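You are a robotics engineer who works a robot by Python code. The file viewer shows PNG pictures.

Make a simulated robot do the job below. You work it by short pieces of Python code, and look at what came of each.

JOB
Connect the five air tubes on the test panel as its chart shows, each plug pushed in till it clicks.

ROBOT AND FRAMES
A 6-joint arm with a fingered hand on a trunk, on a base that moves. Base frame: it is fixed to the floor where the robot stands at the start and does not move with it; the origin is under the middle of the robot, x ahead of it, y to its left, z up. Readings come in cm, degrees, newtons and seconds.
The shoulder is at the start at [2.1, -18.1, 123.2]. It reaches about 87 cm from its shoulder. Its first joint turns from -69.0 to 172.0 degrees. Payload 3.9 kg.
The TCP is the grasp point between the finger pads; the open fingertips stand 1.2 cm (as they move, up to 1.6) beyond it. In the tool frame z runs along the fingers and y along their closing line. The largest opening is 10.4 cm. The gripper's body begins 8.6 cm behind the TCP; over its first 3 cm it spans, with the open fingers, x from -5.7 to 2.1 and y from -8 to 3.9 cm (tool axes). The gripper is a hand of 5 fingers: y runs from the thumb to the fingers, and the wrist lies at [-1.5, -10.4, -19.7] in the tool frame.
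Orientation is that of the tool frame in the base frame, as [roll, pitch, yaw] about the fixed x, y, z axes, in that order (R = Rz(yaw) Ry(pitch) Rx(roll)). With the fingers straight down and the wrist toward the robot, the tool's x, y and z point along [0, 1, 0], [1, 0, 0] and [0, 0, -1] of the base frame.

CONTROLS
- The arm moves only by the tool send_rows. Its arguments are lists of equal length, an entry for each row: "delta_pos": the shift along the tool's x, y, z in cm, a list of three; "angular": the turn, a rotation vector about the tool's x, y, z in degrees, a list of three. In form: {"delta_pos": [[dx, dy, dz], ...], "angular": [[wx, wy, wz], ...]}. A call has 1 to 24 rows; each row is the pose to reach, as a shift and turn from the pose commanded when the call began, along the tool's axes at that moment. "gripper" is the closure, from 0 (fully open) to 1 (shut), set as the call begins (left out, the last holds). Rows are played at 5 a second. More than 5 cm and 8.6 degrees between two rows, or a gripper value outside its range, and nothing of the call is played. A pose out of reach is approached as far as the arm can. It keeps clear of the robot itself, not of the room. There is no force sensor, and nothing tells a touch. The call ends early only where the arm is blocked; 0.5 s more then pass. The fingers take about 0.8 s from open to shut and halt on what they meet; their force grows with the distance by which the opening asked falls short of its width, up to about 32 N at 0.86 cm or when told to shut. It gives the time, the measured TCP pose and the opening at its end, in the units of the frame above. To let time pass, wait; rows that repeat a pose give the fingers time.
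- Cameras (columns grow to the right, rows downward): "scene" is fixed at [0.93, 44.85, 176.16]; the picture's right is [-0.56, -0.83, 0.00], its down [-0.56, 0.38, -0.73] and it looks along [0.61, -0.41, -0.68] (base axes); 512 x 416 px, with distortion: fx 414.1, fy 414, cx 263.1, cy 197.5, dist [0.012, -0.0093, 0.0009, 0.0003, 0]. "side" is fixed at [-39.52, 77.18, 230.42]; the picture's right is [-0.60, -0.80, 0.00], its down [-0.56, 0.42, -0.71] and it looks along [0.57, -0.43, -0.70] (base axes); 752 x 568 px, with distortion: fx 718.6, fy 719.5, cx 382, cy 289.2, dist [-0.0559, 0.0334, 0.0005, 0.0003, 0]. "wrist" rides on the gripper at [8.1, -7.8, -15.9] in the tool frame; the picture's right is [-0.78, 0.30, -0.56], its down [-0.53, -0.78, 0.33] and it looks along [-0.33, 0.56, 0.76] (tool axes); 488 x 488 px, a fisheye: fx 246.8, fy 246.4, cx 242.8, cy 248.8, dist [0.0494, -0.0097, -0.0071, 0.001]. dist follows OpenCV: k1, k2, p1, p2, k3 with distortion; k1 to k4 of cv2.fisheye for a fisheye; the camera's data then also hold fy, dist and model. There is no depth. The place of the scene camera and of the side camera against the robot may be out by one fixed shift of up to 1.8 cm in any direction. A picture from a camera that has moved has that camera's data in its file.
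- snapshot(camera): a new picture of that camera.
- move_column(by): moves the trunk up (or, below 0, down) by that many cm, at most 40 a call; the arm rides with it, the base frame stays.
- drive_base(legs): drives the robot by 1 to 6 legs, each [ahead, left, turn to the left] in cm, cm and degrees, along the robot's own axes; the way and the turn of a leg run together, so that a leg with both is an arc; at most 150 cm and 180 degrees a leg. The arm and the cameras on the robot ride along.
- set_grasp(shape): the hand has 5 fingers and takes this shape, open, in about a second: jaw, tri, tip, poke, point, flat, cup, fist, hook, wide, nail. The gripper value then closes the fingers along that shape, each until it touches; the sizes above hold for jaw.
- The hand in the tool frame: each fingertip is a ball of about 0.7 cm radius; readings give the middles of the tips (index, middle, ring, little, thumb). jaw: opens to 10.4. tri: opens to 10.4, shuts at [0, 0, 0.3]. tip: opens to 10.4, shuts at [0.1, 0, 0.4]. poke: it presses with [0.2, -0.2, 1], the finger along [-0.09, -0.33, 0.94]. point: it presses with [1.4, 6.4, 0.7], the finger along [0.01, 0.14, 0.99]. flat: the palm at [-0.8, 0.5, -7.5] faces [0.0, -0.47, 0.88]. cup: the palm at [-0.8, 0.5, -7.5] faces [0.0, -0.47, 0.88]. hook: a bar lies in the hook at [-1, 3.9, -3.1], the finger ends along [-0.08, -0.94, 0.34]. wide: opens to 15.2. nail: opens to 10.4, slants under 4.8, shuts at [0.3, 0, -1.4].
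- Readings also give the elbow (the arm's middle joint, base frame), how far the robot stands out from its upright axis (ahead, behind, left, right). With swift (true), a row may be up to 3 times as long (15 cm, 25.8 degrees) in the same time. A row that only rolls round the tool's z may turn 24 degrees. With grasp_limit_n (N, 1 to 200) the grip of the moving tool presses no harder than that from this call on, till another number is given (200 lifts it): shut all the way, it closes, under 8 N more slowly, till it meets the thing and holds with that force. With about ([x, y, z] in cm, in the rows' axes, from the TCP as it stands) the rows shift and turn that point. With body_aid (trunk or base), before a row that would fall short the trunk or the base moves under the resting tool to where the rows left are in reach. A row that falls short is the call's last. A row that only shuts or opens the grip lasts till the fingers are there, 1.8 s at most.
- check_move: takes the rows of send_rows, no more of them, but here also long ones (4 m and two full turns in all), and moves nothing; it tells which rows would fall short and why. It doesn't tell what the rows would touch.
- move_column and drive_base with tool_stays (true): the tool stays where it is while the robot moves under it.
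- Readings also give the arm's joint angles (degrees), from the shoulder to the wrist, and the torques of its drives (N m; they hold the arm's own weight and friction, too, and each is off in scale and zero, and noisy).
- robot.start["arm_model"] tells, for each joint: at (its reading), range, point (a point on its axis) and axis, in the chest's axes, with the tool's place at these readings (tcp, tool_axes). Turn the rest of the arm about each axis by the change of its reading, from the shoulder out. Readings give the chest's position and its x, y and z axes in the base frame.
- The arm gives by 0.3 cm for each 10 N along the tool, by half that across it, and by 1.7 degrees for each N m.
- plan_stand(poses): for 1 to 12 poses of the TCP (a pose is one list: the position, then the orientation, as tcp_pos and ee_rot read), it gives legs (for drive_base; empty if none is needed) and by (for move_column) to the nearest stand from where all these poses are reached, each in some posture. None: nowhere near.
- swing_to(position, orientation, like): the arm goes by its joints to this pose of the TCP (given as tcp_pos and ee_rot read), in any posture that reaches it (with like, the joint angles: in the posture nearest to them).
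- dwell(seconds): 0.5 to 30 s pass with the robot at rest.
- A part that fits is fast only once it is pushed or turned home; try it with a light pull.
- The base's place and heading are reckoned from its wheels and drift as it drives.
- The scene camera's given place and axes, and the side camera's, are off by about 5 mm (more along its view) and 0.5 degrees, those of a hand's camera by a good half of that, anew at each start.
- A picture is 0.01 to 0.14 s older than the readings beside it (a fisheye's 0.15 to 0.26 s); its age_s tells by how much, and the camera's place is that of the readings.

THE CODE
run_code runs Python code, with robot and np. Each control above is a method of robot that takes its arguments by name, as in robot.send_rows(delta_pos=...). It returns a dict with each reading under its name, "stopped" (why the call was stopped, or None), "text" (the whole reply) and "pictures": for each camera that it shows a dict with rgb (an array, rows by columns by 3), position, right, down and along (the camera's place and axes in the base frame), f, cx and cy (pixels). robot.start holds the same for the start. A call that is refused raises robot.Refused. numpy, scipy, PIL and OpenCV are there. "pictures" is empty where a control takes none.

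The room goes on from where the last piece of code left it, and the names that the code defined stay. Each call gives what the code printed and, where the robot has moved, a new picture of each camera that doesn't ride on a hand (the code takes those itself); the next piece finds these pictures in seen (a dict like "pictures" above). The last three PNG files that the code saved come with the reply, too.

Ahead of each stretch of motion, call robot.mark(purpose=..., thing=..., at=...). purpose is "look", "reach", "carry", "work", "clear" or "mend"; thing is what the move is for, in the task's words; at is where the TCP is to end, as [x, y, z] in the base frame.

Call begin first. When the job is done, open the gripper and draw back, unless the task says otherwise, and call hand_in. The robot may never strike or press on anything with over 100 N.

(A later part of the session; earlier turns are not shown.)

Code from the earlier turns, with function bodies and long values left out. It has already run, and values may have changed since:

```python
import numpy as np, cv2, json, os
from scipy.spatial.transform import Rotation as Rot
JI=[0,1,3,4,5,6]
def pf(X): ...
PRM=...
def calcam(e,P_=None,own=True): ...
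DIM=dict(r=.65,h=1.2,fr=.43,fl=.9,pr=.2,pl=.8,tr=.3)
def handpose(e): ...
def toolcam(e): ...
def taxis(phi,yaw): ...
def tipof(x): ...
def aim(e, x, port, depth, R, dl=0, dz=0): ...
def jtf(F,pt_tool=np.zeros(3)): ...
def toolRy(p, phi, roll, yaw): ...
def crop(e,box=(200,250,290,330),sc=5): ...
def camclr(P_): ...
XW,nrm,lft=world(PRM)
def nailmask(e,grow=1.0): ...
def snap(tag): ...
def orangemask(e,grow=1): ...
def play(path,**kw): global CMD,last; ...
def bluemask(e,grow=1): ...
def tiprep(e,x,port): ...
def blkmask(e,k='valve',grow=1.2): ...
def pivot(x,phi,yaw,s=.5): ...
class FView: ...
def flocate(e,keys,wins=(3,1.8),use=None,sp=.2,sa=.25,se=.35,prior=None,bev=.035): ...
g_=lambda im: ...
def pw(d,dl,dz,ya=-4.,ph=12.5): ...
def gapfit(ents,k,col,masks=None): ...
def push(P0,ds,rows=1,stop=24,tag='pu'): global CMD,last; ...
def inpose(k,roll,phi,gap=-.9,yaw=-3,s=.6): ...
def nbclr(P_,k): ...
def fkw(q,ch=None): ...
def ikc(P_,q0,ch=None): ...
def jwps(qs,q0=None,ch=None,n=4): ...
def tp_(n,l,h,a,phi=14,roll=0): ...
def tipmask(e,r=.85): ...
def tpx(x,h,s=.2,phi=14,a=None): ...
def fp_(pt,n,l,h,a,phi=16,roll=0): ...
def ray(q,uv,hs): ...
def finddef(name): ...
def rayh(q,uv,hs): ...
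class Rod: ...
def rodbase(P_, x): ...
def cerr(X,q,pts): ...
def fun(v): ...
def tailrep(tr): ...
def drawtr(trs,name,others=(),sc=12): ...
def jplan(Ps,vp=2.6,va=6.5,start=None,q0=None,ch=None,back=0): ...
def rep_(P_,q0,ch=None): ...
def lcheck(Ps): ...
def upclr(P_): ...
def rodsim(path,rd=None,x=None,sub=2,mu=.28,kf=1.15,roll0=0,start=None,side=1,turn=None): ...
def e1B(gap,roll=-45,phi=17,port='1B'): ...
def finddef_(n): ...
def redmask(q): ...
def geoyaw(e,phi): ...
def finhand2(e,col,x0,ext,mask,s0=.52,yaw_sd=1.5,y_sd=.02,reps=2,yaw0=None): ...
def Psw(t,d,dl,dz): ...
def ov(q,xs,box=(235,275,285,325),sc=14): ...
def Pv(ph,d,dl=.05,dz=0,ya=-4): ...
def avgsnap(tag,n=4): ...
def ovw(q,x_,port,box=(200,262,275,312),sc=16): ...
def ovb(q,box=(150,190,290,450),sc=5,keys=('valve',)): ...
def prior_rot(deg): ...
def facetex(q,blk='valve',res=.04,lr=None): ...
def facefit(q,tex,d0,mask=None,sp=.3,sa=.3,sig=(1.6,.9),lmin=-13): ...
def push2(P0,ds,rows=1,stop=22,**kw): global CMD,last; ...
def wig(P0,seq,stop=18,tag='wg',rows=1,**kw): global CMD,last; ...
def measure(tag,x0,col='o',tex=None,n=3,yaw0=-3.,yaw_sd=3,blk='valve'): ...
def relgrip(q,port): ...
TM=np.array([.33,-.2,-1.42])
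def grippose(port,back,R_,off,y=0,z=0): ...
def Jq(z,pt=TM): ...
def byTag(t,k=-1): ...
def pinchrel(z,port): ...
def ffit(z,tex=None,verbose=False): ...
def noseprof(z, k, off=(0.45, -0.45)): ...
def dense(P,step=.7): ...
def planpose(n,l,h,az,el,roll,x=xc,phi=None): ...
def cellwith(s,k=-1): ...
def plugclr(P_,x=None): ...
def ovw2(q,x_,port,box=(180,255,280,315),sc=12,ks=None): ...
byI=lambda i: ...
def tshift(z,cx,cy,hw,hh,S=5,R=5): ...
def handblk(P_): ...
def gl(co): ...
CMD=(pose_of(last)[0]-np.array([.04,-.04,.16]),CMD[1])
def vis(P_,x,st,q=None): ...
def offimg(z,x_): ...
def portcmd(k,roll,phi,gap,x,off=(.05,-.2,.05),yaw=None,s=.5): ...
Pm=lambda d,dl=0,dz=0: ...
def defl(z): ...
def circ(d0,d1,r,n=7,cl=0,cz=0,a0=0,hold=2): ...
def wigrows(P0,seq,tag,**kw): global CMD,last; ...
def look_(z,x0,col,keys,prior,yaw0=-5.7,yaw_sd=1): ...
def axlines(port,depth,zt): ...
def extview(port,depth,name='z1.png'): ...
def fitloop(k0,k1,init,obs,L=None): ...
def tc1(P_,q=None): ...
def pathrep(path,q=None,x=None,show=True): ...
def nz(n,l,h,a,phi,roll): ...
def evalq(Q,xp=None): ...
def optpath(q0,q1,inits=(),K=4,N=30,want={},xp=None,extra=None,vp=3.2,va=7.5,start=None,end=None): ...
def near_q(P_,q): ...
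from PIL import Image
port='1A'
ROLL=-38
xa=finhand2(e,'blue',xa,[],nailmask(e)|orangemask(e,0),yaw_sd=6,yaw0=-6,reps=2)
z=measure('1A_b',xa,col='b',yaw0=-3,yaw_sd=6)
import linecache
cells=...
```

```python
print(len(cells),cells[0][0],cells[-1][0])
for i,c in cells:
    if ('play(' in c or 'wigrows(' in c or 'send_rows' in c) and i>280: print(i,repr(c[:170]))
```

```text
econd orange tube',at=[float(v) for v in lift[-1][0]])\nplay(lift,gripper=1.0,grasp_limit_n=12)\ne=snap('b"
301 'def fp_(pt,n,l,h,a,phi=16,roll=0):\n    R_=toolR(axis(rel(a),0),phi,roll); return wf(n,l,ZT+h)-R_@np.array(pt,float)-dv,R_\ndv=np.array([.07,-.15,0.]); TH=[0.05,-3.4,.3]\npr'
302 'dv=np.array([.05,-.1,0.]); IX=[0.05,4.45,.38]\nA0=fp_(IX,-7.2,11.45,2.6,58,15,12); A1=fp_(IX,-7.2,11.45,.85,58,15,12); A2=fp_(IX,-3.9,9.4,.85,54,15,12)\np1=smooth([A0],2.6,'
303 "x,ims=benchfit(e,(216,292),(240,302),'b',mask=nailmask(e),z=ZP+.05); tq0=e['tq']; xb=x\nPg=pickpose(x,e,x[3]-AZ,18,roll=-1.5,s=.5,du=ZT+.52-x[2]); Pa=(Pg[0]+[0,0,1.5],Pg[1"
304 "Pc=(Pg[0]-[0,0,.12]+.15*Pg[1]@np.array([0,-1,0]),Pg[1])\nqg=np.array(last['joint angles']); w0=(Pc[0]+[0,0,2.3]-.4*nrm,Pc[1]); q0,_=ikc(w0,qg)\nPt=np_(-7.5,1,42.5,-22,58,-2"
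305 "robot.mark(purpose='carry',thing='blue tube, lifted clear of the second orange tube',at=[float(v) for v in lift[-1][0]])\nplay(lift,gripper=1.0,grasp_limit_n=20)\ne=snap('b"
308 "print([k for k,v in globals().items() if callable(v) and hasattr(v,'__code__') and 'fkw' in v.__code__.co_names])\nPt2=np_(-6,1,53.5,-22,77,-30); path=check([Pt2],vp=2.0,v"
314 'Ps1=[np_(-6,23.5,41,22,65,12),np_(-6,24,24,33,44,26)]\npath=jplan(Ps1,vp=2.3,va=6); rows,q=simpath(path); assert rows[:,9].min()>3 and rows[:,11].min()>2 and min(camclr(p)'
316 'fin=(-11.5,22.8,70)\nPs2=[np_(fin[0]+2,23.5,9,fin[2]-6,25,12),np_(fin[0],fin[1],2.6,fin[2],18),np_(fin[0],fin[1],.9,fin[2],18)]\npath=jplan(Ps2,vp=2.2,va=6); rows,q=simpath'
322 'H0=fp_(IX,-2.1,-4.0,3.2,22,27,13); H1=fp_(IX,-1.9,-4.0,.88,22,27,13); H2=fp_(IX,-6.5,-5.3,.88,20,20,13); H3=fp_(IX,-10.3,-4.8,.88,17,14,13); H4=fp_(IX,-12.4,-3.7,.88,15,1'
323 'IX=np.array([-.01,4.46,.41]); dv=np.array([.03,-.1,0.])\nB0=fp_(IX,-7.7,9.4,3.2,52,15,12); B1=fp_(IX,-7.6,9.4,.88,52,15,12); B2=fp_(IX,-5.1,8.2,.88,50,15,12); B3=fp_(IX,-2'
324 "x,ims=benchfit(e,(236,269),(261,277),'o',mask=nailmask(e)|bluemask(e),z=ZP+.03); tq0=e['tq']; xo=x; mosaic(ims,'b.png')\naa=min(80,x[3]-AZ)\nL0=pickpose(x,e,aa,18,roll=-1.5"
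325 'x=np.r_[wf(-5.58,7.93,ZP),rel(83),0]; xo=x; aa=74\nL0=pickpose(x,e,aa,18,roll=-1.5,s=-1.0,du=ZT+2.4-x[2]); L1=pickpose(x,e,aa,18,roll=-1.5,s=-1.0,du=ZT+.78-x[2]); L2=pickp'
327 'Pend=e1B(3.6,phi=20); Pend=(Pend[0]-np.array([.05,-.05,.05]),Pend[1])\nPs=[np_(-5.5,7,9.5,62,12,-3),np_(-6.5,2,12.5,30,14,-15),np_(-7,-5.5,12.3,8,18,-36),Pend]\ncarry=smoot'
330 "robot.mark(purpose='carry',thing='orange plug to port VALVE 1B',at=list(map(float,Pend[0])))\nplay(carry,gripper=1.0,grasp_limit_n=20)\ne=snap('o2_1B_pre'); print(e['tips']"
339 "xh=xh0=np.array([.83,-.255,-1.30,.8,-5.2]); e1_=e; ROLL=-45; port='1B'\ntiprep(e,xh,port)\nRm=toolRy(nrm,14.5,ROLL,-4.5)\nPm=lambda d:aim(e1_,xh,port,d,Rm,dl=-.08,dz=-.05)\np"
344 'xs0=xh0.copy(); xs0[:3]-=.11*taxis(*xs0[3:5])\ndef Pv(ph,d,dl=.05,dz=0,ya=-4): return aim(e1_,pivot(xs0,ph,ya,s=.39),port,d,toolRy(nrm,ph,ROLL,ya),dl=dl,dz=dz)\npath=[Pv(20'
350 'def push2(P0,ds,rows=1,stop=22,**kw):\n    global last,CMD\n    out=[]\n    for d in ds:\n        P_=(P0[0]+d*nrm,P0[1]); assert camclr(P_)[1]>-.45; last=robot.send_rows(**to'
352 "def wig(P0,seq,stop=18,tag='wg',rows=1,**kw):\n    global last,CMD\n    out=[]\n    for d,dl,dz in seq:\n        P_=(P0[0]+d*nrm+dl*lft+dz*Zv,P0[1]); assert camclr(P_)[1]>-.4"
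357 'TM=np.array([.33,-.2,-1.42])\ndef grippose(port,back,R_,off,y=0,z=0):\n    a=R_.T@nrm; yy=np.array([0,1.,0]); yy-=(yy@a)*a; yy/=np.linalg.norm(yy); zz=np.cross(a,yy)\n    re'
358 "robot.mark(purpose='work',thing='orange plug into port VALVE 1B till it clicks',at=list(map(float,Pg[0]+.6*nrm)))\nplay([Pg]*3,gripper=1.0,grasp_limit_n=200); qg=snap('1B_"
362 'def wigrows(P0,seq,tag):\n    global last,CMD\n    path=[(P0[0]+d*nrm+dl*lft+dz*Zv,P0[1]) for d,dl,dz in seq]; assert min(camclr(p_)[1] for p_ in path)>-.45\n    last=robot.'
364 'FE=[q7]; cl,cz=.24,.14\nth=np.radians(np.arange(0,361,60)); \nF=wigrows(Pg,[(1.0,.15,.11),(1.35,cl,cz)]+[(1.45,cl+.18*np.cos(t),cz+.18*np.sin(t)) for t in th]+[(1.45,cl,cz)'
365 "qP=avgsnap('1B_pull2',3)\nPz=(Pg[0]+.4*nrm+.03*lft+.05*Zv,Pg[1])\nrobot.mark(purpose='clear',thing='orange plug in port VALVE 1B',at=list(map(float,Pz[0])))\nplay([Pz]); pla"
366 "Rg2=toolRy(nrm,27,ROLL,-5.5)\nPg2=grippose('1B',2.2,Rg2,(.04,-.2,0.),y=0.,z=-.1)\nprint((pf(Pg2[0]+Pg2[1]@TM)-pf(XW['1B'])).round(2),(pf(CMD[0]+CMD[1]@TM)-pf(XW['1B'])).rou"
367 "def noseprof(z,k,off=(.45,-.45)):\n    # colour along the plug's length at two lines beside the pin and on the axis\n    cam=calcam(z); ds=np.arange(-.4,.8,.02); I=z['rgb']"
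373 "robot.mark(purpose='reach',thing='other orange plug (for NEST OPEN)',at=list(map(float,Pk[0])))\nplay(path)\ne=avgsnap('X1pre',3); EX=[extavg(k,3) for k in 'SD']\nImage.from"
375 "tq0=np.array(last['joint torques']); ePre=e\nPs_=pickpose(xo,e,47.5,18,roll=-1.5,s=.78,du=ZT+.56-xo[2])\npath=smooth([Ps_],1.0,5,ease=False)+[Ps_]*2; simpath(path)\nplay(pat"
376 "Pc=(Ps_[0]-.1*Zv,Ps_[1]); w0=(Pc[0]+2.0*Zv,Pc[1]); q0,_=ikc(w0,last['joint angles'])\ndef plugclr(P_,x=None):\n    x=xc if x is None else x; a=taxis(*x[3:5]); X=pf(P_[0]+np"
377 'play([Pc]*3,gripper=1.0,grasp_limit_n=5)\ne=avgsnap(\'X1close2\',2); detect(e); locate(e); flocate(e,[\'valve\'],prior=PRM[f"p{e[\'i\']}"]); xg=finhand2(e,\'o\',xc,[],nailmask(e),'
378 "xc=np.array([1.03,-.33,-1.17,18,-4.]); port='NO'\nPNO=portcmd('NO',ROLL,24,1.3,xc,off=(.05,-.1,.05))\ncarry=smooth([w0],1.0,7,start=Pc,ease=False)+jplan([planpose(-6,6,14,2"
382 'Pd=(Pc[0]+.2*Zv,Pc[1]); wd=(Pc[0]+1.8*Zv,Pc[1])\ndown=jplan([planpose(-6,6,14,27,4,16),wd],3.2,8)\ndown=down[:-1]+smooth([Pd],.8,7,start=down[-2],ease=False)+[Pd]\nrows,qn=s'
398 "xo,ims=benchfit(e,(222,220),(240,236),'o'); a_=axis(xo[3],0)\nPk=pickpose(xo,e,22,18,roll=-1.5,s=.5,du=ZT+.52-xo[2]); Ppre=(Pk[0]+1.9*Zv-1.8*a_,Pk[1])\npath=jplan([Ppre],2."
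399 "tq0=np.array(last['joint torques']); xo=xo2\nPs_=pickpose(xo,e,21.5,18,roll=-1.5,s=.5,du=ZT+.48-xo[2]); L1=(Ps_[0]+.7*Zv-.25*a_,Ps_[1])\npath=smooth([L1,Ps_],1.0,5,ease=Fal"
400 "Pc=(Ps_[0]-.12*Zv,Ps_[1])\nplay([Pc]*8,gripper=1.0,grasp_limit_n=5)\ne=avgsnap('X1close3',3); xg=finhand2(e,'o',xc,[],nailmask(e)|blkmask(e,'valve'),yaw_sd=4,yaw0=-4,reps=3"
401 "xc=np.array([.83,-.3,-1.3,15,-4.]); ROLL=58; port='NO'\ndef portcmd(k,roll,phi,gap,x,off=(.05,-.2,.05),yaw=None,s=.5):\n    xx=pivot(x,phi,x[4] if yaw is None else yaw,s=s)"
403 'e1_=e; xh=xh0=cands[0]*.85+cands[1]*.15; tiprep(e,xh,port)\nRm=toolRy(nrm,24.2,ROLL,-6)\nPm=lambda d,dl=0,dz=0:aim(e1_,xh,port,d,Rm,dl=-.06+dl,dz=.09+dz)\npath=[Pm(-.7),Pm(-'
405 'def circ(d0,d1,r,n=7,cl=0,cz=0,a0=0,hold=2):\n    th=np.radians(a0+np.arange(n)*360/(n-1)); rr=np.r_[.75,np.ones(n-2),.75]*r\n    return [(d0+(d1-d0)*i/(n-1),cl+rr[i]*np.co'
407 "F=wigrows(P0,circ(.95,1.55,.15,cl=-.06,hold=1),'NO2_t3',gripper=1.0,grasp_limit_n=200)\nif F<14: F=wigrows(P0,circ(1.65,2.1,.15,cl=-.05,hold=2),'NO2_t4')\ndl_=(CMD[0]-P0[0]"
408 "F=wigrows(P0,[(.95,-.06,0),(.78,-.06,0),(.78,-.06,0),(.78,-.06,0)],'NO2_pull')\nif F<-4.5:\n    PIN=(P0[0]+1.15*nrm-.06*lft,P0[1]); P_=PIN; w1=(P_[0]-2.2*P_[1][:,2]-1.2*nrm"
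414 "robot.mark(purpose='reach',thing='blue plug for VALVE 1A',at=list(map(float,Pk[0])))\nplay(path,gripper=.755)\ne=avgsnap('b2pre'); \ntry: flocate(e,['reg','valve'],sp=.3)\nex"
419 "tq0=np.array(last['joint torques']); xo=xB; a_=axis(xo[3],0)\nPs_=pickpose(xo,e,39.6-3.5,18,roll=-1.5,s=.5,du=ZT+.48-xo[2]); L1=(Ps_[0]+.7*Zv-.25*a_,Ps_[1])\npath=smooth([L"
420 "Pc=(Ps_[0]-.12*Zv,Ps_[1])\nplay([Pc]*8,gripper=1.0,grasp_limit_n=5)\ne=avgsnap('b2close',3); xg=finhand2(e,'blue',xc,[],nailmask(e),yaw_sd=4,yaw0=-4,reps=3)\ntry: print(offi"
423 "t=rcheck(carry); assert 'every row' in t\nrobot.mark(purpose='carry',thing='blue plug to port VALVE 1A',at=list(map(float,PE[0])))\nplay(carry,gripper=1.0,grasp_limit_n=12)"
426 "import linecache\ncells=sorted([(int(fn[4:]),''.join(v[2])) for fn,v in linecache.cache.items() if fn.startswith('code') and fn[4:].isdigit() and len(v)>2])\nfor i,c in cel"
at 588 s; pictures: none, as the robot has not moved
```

```python
D_=dict(cells)
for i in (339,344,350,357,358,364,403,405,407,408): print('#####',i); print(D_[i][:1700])
print(finddef_('pivot')); print(finddef_('taxis'))
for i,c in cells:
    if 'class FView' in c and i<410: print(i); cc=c
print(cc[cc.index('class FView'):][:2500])
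```

```text
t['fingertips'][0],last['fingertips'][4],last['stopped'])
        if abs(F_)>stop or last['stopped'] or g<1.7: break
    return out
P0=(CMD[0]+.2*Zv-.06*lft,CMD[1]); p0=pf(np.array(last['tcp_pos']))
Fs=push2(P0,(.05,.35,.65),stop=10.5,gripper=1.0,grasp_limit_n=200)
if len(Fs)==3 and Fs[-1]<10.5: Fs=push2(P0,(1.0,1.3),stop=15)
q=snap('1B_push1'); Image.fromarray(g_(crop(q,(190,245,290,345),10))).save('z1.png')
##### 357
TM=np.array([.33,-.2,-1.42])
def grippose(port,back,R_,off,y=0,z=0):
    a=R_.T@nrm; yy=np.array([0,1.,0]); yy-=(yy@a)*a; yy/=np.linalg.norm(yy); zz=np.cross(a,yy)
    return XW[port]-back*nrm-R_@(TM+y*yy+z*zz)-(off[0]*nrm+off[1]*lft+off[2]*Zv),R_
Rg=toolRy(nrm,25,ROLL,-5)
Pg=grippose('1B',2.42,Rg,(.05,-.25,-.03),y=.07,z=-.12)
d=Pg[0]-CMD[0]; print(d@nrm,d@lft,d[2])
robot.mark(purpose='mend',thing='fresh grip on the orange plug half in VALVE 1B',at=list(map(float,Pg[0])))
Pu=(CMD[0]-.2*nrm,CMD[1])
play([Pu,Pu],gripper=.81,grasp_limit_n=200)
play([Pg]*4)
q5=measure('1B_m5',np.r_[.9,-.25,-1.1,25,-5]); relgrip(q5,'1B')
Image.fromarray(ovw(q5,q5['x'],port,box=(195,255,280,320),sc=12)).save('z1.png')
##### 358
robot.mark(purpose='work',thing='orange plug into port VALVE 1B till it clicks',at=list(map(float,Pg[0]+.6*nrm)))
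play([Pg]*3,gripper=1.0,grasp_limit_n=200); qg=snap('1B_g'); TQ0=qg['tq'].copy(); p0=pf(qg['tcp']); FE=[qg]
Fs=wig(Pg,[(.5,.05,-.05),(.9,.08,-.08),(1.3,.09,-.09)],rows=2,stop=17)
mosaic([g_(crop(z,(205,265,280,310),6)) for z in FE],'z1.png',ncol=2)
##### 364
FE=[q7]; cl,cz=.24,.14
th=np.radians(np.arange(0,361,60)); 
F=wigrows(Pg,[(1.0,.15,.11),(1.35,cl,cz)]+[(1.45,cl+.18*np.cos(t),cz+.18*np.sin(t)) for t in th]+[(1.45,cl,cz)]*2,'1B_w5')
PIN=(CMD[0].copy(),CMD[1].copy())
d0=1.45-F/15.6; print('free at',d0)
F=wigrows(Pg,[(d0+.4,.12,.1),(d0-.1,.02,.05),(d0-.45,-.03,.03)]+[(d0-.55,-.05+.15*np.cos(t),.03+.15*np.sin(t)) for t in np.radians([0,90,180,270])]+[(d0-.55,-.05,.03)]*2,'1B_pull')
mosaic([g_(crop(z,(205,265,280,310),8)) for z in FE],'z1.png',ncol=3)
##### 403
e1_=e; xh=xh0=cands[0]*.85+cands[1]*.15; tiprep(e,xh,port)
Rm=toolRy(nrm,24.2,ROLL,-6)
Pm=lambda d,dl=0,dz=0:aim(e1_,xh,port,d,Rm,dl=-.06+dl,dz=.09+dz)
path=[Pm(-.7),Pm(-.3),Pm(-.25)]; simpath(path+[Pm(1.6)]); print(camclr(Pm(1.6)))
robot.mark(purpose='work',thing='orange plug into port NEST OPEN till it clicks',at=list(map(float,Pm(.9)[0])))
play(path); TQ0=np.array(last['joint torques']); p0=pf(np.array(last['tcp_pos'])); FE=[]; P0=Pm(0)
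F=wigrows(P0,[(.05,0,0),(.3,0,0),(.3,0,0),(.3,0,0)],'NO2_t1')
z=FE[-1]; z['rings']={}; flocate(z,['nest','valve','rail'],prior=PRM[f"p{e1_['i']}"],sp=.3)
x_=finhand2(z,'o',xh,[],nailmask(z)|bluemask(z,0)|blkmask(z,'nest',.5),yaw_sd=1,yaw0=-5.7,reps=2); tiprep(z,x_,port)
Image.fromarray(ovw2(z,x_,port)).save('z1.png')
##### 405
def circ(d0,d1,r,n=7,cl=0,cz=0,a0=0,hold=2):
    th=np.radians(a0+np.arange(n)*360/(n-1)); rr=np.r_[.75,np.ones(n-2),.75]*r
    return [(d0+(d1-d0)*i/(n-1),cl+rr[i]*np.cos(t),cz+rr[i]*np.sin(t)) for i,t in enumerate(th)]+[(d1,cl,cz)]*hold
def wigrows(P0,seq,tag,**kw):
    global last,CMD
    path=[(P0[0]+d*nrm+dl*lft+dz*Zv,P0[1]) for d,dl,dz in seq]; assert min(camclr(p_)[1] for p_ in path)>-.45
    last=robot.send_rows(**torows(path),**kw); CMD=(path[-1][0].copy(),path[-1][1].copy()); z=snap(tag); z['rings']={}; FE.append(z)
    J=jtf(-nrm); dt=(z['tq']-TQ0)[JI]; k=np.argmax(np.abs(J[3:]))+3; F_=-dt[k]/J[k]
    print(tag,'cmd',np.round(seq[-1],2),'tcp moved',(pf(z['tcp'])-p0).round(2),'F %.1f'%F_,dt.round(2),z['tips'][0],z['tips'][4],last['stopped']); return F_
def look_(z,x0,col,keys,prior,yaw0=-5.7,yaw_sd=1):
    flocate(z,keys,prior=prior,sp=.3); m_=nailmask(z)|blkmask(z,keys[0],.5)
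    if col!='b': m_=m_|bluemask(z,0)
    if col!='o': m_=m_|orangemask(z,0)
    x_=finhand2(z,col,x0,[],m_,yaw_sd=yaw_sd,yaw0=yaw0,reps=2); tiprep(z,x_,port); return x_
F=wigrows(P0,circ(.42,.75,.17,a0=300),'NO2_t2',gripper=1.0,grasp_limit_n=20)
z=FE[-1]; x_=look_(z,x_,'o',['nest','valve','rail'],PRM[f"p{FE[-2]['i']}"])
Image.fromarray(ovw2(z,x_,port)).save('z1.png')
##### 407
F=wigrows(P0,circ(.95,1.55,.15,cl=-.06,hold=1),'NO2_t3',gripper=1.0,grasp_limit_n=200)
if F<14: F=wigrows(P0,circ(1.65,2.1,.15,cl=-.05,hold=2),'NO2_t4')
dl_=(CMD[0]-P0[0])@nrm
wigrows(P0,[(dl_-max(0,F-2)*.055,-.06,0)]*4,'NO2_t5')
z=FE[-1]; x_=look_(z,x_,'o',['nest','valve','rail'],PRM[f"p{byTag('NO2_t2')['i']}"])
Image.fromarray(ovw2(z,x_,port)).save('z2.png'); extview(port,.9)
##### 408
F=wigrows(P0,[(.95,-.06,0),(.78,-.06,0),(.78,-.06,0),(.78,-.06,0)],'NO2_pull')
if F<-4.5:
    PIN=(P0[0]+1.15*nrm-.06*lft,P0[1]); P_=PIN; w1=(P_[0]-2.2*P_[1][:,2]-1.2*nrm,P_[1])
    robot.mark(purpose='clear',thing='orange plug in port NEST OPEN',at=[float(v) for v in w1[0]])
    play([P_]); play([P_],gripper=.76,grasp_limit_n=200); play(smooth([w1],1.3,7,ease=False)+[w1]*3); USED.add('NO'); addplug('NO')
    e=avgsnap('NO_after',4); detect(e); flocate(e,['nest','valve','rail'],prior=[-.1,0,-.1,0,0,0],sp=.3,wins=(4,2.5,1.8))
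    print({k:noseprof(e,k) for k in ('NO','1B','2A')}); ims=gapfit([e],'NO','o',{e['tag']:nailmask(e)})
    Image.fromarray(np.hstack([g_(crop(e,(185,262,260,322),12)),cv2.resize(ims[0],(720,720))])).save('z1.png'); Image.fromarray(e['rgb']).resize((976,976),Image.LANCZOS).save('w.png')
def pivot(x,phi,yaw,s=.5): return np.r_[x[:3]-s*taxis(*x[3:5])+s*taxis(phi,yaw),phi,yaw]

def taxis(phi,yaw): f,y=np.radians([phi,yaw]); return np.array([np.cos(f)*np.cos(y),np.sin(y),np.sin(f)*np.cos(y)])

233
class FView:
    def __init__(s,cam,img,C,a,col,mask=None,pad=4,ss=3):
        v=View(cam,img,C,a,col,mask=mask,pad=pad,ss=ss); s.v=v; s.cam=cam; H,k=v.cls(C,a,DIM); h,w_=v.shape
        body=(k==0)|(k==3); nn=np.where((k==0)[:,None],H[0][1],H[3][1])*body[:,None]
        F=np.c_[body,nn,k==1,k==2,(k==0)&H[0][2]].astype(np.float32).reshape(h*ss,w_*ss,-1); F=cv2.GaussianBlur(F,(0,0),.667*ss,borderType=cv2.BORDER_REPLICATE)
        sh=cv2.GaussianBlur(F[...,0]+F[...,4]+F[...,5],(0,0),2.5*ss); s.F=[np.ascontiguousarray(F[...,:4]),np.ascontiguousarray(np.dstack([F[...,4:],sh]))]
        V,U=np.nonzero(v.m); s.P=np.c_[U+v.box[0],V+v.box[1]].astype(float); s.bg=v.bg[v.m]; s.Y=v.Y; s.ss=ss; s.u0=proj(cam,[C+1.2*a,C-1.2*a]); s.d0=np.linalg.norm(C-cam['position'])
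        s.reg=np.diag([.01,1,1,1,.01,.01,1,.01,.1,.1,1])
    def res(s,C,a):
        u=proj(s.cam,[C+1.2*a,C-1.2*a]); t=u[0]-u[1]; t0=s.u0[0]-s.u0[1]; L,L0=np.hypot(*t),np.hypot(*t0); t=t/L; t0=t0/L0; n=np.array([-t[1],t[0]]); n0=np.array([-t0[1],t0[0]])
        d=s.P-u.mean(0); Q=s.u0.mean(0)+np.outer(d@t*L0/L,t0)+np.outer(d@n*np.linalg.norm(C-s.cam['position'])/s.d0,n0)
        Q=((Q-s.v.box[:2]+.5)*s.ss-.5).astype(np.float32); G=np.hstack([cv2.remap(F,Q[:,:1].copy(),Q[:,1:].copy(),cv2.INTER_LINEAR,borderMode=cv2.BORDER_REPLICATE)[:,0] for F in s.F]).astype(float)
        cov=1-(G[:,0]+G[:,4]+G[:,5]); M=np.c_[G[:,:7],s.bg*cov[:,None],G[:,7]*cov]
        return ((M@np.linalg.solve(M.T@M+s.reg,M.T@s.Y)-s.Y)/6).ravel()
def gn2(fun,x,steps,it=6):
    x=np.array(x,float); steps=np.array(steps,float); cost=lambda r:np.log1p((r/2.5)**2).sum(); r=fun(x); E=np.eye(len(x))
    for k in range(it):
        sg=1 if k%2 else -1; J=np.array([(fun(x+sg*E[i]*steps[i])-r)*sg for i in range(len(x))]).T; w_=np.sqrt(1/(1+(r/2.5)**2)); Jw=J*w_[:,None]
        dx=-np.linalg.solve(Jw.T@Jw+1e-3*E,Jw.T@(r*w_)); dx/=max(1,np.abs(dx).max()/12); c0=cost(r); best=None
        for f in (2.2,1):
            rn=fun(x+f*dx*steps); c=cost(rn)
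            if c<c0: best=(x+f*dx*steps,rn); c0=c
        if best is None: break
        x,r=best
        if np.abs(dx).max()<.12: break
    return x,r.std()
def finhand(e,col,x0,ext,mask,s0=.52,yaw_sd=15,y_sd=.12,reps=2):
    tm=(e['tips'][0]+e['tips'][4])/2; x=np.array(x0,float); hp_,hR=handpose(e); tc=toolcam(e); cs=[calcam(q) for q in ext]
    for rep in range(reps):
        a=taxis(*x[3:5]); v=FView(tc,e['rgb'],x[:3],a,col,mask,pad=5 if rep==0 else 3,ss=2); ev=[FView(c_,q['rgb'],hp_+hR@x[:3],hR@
at 588 s; pictures: none, as the robot has not moved
```

```python
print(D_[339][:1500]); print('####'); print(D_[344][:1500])
zb=z
mo=nailmask(zb)|blkmask(zb,'valve',.5)|orangemask(zb,0)
flocate(zb,['valve','nest'],prior=PRM[f"p{byTag('1A_a')['i']}"],sp=.3)
outs=[]
for ysd,yaw0,yawsd,phi0 in ((.03,-4,1,4),(.1,-4,1,4),(.1,0,1,6),(.1,-4,1,-4),(.2,-3,10,2)):
    x_=finhand2(zb,'b',np.r_[.81,-.28,-1.25,phi0,yaw0],[],mo,yaw_sd=yawsd,yaw0=yaw0,reps=3,y_sd=ysd); tiprep(zb,x_,port); outs.append(x_)
    v,C_,a__=zb['views'][0]; 
Image.fromarray(np.vstack([ovw2(zb,x_,port,box=(195,265,275,312),sc=12) for x_ in (outs[0],outs[1],outs[4])])).save('z1.png')
```

```text
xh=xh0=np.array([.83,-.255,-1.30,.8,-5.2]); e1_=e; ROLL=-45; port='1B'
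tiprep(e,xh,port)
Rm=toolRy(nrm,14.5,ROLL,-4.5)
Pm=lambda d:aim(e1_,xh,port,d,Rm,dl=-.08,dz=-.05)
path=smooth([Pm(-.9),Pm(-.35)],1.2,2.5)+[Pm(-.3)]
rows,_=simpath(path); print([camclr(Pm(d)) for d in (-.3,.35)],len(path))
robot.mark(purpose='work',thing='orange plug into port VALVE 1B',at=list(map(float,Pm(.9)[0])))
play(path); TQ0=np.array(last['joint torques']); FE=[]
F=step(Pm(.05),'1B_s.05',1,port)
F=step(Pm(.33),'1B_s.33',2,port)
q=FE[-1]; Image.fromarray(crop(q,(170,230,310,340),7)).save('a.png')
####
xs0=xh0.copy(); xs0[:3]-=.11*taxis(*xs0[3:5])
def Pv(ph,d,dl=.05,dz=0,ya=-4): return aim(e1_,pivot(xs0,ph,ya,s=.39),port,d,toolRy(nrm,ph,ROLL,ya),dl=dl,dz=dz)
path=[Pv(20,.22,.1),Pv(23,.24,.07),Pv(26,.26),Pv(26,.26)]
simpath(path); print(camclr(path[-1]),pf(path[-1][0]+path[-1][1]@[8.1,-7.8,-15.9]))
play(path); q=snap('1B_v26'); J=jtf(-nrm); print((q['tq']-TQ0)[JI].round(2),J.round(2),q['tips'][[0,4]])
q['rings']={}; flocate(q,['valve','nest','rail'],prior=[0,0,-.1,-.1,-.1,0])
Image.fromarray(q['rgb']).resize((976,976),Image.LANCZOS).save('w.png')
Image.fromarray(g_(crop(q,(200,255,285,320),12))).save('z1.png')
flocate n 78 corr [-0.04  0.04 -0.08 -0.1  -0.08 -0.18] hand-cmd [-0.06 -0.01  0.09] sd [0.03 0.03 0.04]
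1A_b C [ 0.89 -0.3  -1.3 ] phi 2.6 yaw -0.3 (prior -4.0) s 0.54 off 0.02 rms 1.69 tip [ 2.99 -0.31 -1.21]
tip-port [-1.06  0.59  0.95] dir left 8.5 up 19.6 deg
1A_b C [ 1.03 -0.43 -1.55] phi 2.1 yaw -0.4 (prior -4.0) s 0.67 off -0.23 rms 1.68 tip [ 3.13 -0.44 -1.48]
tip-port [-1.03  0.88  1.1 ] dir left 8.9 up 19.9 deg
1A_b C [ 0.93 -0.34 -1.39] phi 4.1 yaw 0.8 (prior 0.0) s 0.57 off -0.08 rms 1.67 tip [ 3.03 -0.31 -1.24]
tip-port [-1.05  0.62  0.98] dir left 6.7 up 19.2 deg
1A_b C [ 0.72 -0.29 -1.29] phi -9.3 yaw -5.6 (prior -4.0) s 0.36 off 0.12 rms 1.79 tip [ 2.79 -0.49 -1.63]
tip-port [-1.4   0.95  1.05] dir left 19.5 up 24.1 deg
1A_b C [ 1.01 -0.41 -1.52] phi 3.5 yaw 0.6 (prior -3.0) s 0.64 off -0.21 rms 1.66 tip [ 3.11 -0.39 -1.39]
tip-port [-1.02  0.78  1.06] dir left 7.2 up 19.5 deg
at 588 s; pictures: z1.png
```

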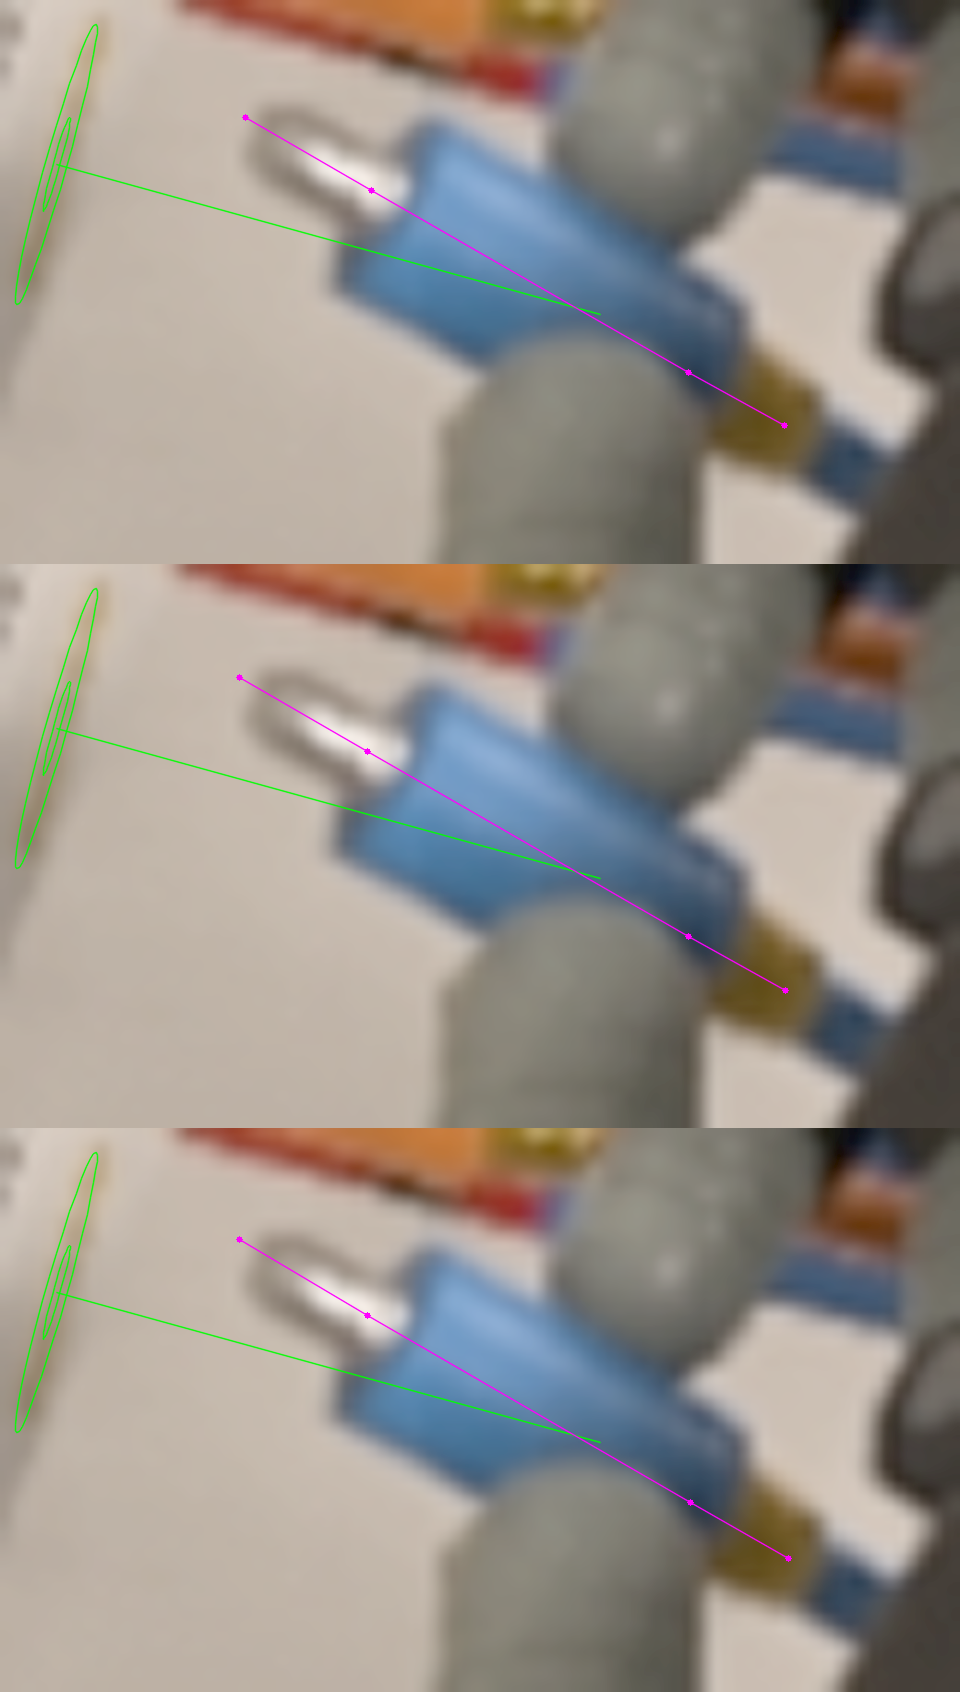

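```python
import io,contextlib
res_=[]
for yw,ph in ((-3,-3),(-1,1),(1,5),(3,9),(5,13),(7,17)):
    f=io.StringIO()
    with contextlib.redirect_stdout(f): x_=finhand2(zb,'b',np.r_[.83,-.23+yw*.008,-1.27,ph,yw],[],mo,yaw_sd=.05,yaw0=yw,reps=3,y_sd=.01)
    a=taxis(*x_[3:5]); v=FView(toolcam(zb),zb['rgb'],x_[:3],a,'b',mo,pad=3,ss=3); r=v.res(x_[:3],a)
    print(x_.round(2),'rms %.3f cost %.4f n %d'%(r.std(),np.log1p((r/2.5)**2).mean(),len(r)),'off %.2f'%zb['off'],'tip',tipof(x_).round(2),end=' '); tiprep(zb,x_,port); res_.append((x_,v.v.show(x_[:3],a,DIM)))
ims=[cv2.resize(r[1],(600,600)) for r in res_]
Image.fromarray(np.vstack([np.hstack(ims[:3]),np.hstack(ims[3:])])).save('z1.png')
```

```text
[ 0.82 -0.29 -1.29 -3.55 -2.99] rms 1.781 cost 0.2968 n 4890 off 0.08 tip [ 2.91 -0.4  -1.42] tip-port [-1.21  0.78  1.01] dir left 14.2 up 22.1 deg
[ 0.9  -0.28 -1.27  1.59 -1.  ] rms 1.712 cost 0.2767 n 4938 off 0.07 tip [ 3.   -0.32 -1.21] tip-port [-1.06  0.6   0.95] dir left 9.6 up 19.9 deg
[ 0.83 -0.26 -1.23  4.53  1.  ] rms 1.681 cost 0.2703 n 4920 off 0.08 tip [ 2.93 -0.22 -1.06] tip-port [-1.08  0.43  0.87] dir left 6.3 up 19.0 deg
[ 0.79 -0.24 -1.2   7.77  2.99] rms 1.674 cost 0.2678 n 4896 off 0.09 tip [ 2.86 -0.13 -0.91] tip-port [-1.08  0.25  0.8 ] dir left 2.7 up 17.9 deg
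[ 0.75 -0.23 -1.16 11.71  5.  ] rms 1.682 cost 0.2707 n 4890 off 0.11 tip [ 2.8  -0.04 -0.73] tip-port [-1.08  0.07  0.71] dir left -1.3 up 16.1 deg
[ 0.72 -0.21 -1.13 15.99  7.  ] rms 1.690 cost 0.2740 n 4893 off 0.11 tip [ 2.73  0.04 -0.55] tip-port [-1.08 -0.12  0.61] dir left -5.5 up 14.1 deg
at 588 s; pictures: z1.png
```

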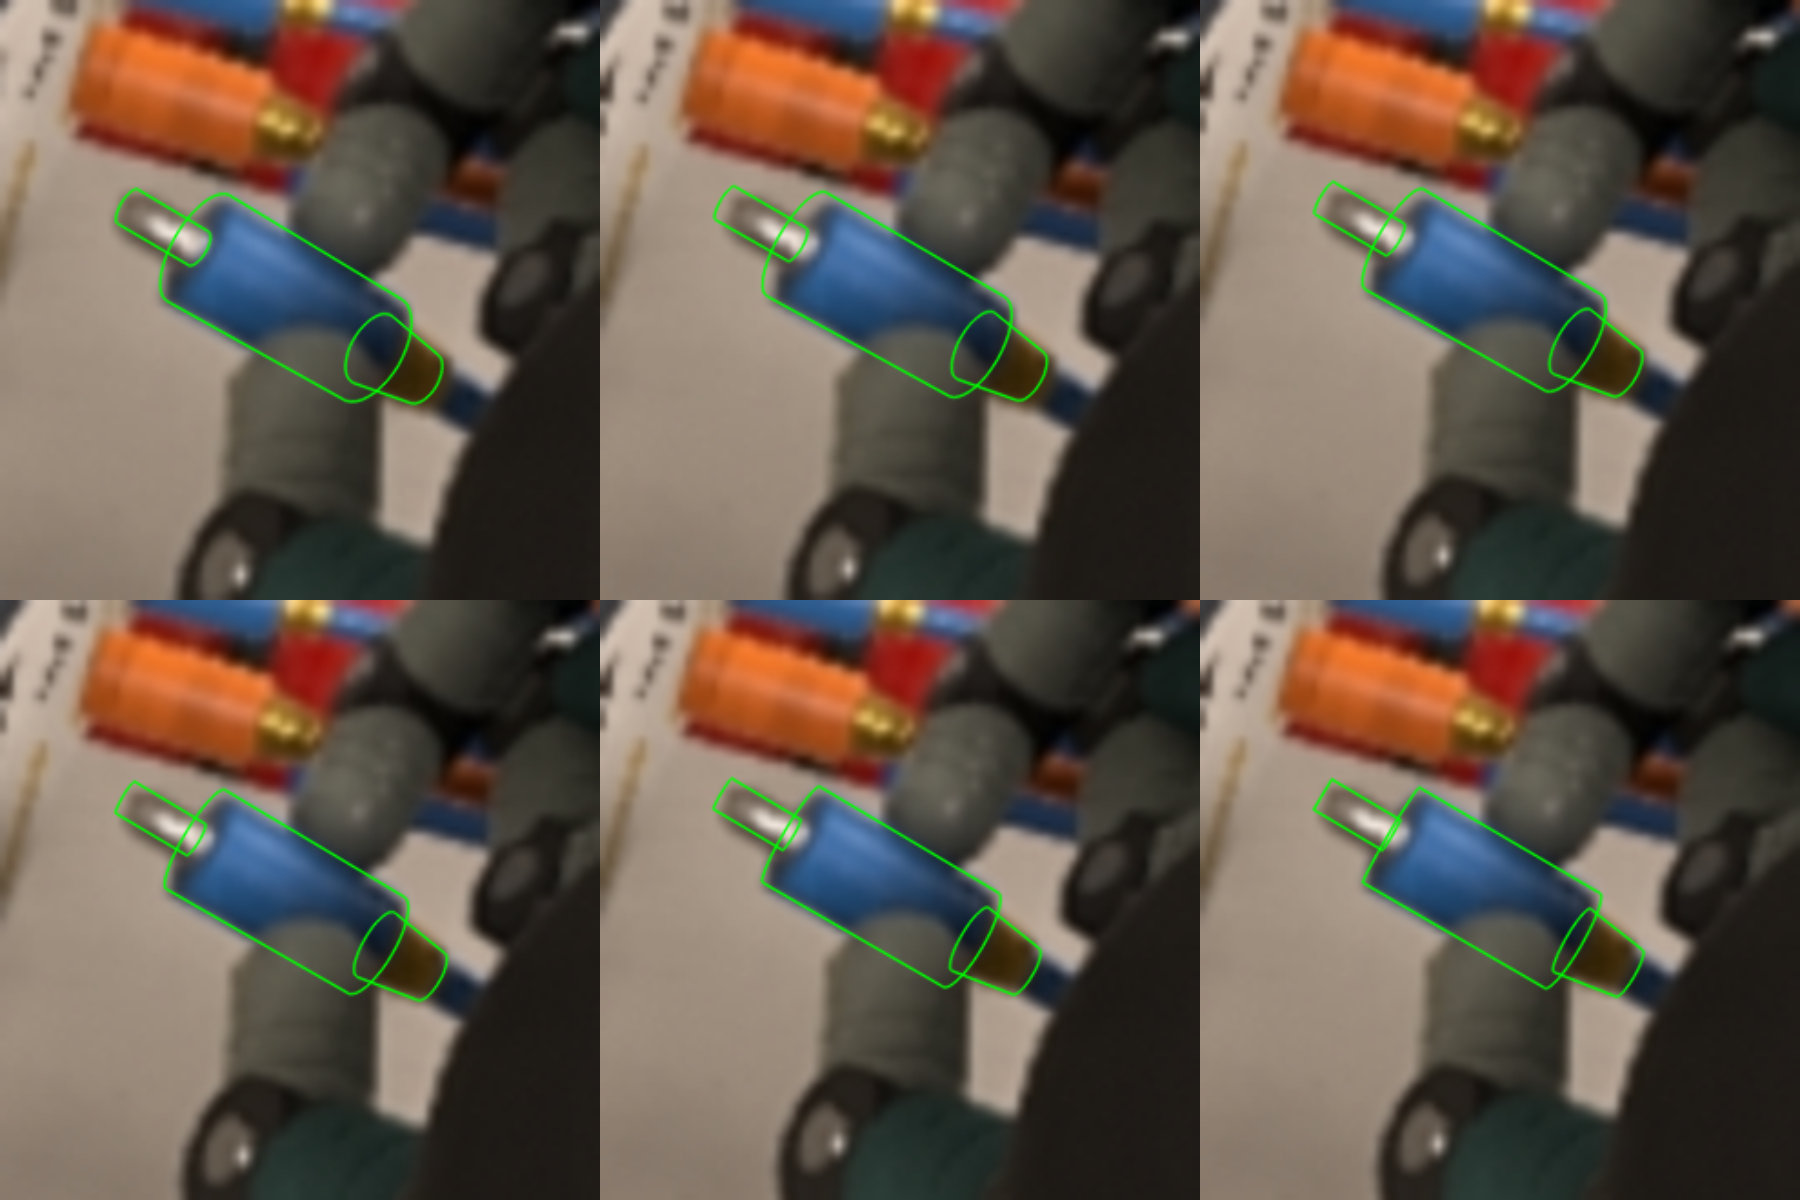

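```python
prior_=PRM[f"p{zb['i']}"].copy()
z=snap('1A_c'); z['rings']={}; PRM[f"p{z['i']}"]=prior_
x_=finhand2(z,'b',np.r_[.88,-.28,-1.27,1,-1],[],mo,yaw_sd=.05,yaw0=-1,reps=2,y_sd=.01); tiprep(z,x_,port)
e1_=z; xh=x_.copy()
hp_,hR=handpose(z); ry=(hp_+hR@tipof(xh))-calcam(z)['position']; ry-=(ry@nrm)*nrm; ry/=np.linalg.norm(ry); rl,rz=ry@lft,ry[2]
R0=CMD[1]; Pm=lambda d,u:aim(e1_,xh,port,d,R0,dl=u*rl,dz=u*rz)
xal=pivot(xh,25,-4,s=.55); Pal=lambda d,dl=0,dz=0:aim(e1_,xal,port,d,toolRy(nrm,25,ROLL,-4),dl=dl,dz=dz)
A=Pm(.14,-.4); B=Pal(.27,.04,.03)
def mixp(A,B,t): return (A[0]*(1-t)+B[0]*t, A[1]@Rot.from_rotvec(t*Rot.from_matrix(A[1].T@B[1]).as_rotvec()).as_matrix())
p1=[Pm(-.7,.0),Pm(-.3,.12),Pm(-.05,.12),Pm(.12,.12),Pm(.13,0),Pm(.14,-.14),Pm(.14,-.27),A,mixp(A,B,.33),mixp(A,B,.66),B,B,B]
print('ray',rl,rz,[ (pf(p[0]+p[1]@TM)-pf(XW[port])).round(2).tolist() for p in p1])
assert -10<xh[3]<10 and min(camclr(p)[1] for p in p1)>0
robot.mark(purpose='work',thing='blue plug into port VALVE 1A till it clicks',at=list(map(float,Pal(.9)[0])))
TQ0=z['tq'].copy(); p0=pf(z['tcp']); FE=[]
play(p1); z=snap('1A_t1'); z['rings']={}; FE.append(z); print((z['tq']-TQ0)[JI].round(2),jtf(-nrm).round(2),z['tips'][[0,4]])
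x_=look_(z,xal,'b',['valve','nest'],prior_,yaw0=-3,yaw_sd=2)
Image.fromarray(ovw2(z,x_,port)).save('z1.png'); Image.fromarray(z['rgb']).resize((976,976),Image.LANCZOS).save('w.png')
```

```text
1A_c C [ 0.9  -0.28 -1.25] phi 2.0 yaw -1.0 (prior -1.0) s 0.55 off 0.08 rms 1.65 tip [ 3.   -0.32 -1.18]
tip-port [-1.04  0.58  0.93] dir left 9.4 up 19.6 deg
ray -0.9013076481573514 -0.43192261148476624 [[-3.19, -0.4, -0.86], [-2.79, -0.51, -0.91], [-2.54, -0.51, -0.91], [-2.37, -0.51, -0.91], [-2.36, -0.4, -0.85], [-2.35, -0.28, -0.79], [-2.35, -0.16, -0.74], [-2.35, -0.04, -0.68], [-2.37, -0.0, -0.43], [-2.4, 0.04, -0.17], [-2.42, 0.08, 0.09], [-2.42, 0.08, 0.09], [-2.42, 0.08, 0.09]]
t 593.5 stop None tcp [64.56  9.28 96.52] err(n,l,z) [ 0.01 -0.09  0.  ] rot err [0.21 0.08 0.2 ] gap 0.63 tips [0.39, 1.0, -1.29] [0.21, -1.34, -1.62]
   q [29.9, 21.6, 0.0, 38.3, -62.9, -78.1, 129.8] tq [14.41, 9.4, 0.75, 6.43, -1.33, -0.44, 0.15]
[ 1.05  1.38  0.49 -0.21 -0.08  0.07] [-0.35 -0.05 -0.18  0.07 -0.19 -0.03] [[ 0.39  1.   -1.29]
 [ 0.21 -1.34 -1.62]]
flocate n 66 corr [-0.11  0.09  0.04  0.13 -0.17 -0.07] hand-cmd [-0.08  0.02  0.01] sd [0.03 0.06 0.04]
1A_t1 C [ 0.64 -0.26 -1.05] phi 14.4 yaw -2.7 (prior -3.0) s 0.44 off 0.31 rms 1.50 tip [ 2.68 -0.36 -0.53]
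tip-port [0.01 0.2  0.26] dir left 5.5 up 9.2 deg
at 594 s; pictures: scene, side, z1.png, w.png
```

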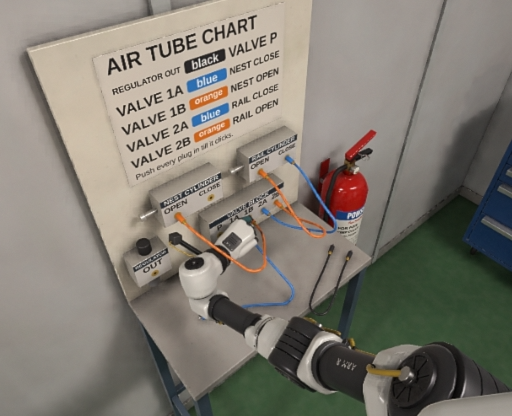

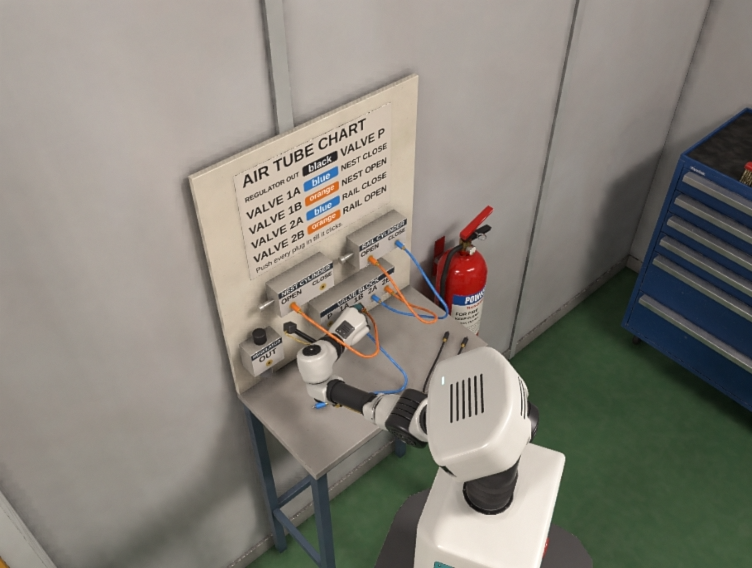

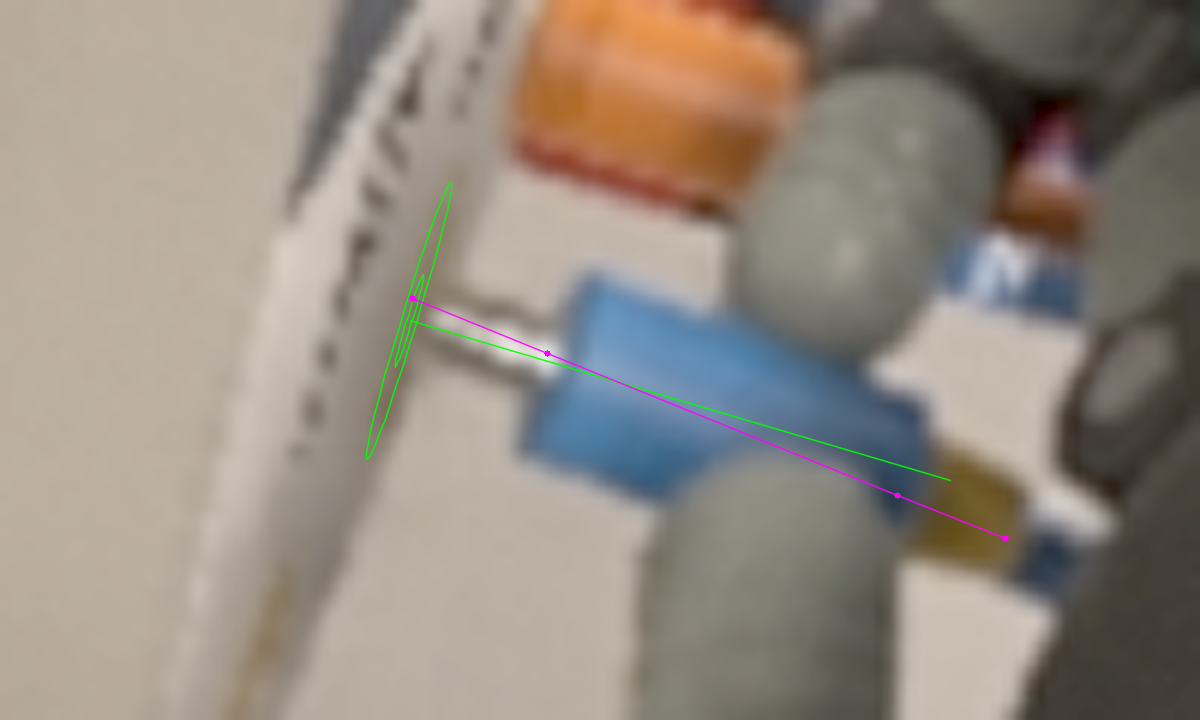

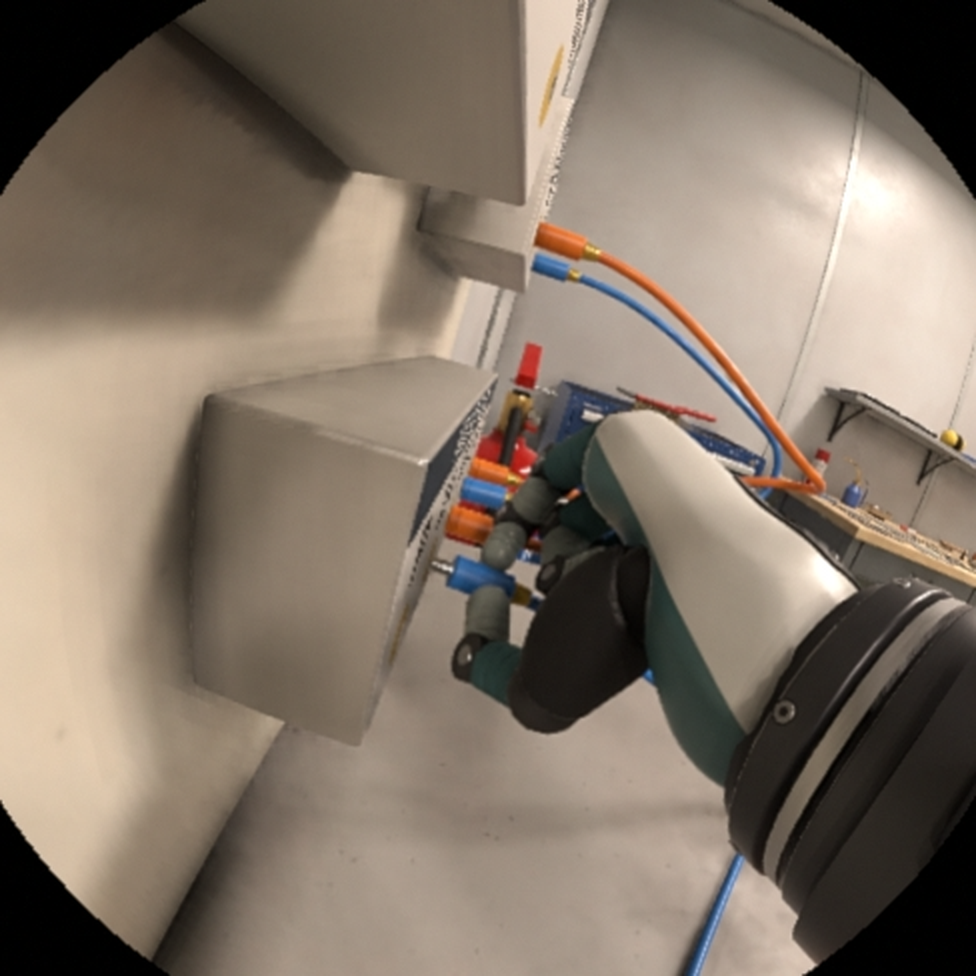

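```python
z2=avgsnap('1A_t1b',3); print(z2['tips'][[0,4]],(z2['tq']-TQ0)[JI].round(2))
pr2=PRM[f"p{z['i']}"].copy(); flocate(z2,['valve','nest'],prior=pr2,sp=.3)
m_=nailmask(z2)|blkmask(z2,'valve',.5)|orangemask(z2,0)
for yw,ph in ((-5,10),(-2.5,15),(0,20),(2.5,25)):
    x_=finhand2(z2,'b',np.r_[.68,-.25,-1.08,ph,yw],[],m_,yaw_sd=.05,yaw0=yw,reps=3,y_sd=.01); tiprep(z2,x_,port)
ref=byTag('1B_v26')
xr=finhand2(ref,'o',np.r_[.7,-.25,-1.15,20,-4],[],nailmask(ref)|blkmask(ref,'valve',.5)|bluemask(ref,0),yaw_sd=.05,yaw0=-3,reps=3,y_sd=.01); tiprep(ref,xr,'1B')
Image.fromarray(np.vstack([ovw2(z2,x_,port,box=(195,265,275,312),sc=14),g_(crop(z2,(195,265,275,312),14)),ovw2(ref,xr,'1B',box=(195,265,275,312),sc=14)])).save('z1.png')
```

```text
[[ 0.39  1.   -1.29]
 [ 0.21 -1.34 -1.62]] [ 1.05  1.38  0.49 -0.21 -0.08  0.07]
flocate n 78 corr [-0.11  0.17  0.05 -0.07 -0.15 -0.13] hand-cmd [-0.09  0.07  0.08] sd [0.03 0.03 0.04]
1A_t1b C [ 0.72 -0.28 -1.09] phi 10.9 yaw -5.0 (prior -5.0) s 0.49 off 0.28 rms 1.60 tip [ 2.78 -0.47 -0.7 ]
tip-port [0.02 0.46 0.42] dir left 9.5 up 10.5 deg
1A_t1b C [ 0.65 -0.26 -1.04] phi 15.1 yaw -2.5 (prior -2.5) s 0.45 off 0.30 rms 1.57 tip [ 2.68 -0.35 -0.5 ]
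tip-port [0.01 0.23 0.31] dir left 5.0 up 8.8 deg
1A_t1b C [ 0.61 -0.24 -1.01] phi 19.9 yaw -0.0 (prior 0.0) s 0.44 off 0.32 rms 1.56 tip [ 2.58 -0.24 -0.29]
tip-port [0.  0.  0.2] dir left 0.1 up 6.6 deg
1A_t1b C [ 0.55 -0.22 -0.98] phi 25.7 yaw 2.5 (prior 2.5) s 0.43 off 0.32 rms 1.57 tip [ 2.44 -0.13 -0.07]
tip-port [-0.04 -0.25  0.06] dir left -5.5 up 3.6 deg
1B_v26 C [ 0.75 -0.28 -1.26] phi 16.6 yaw -3.0 (prior -3.0) s 0.44 off 0.06 rms 3.09 tip [ 2.76 -0.39 -0.66]
tip-port [0.06 0.46 0.09] dir left 5.3 up 6.6 deg
at 594 s; pictures: z1.png
```

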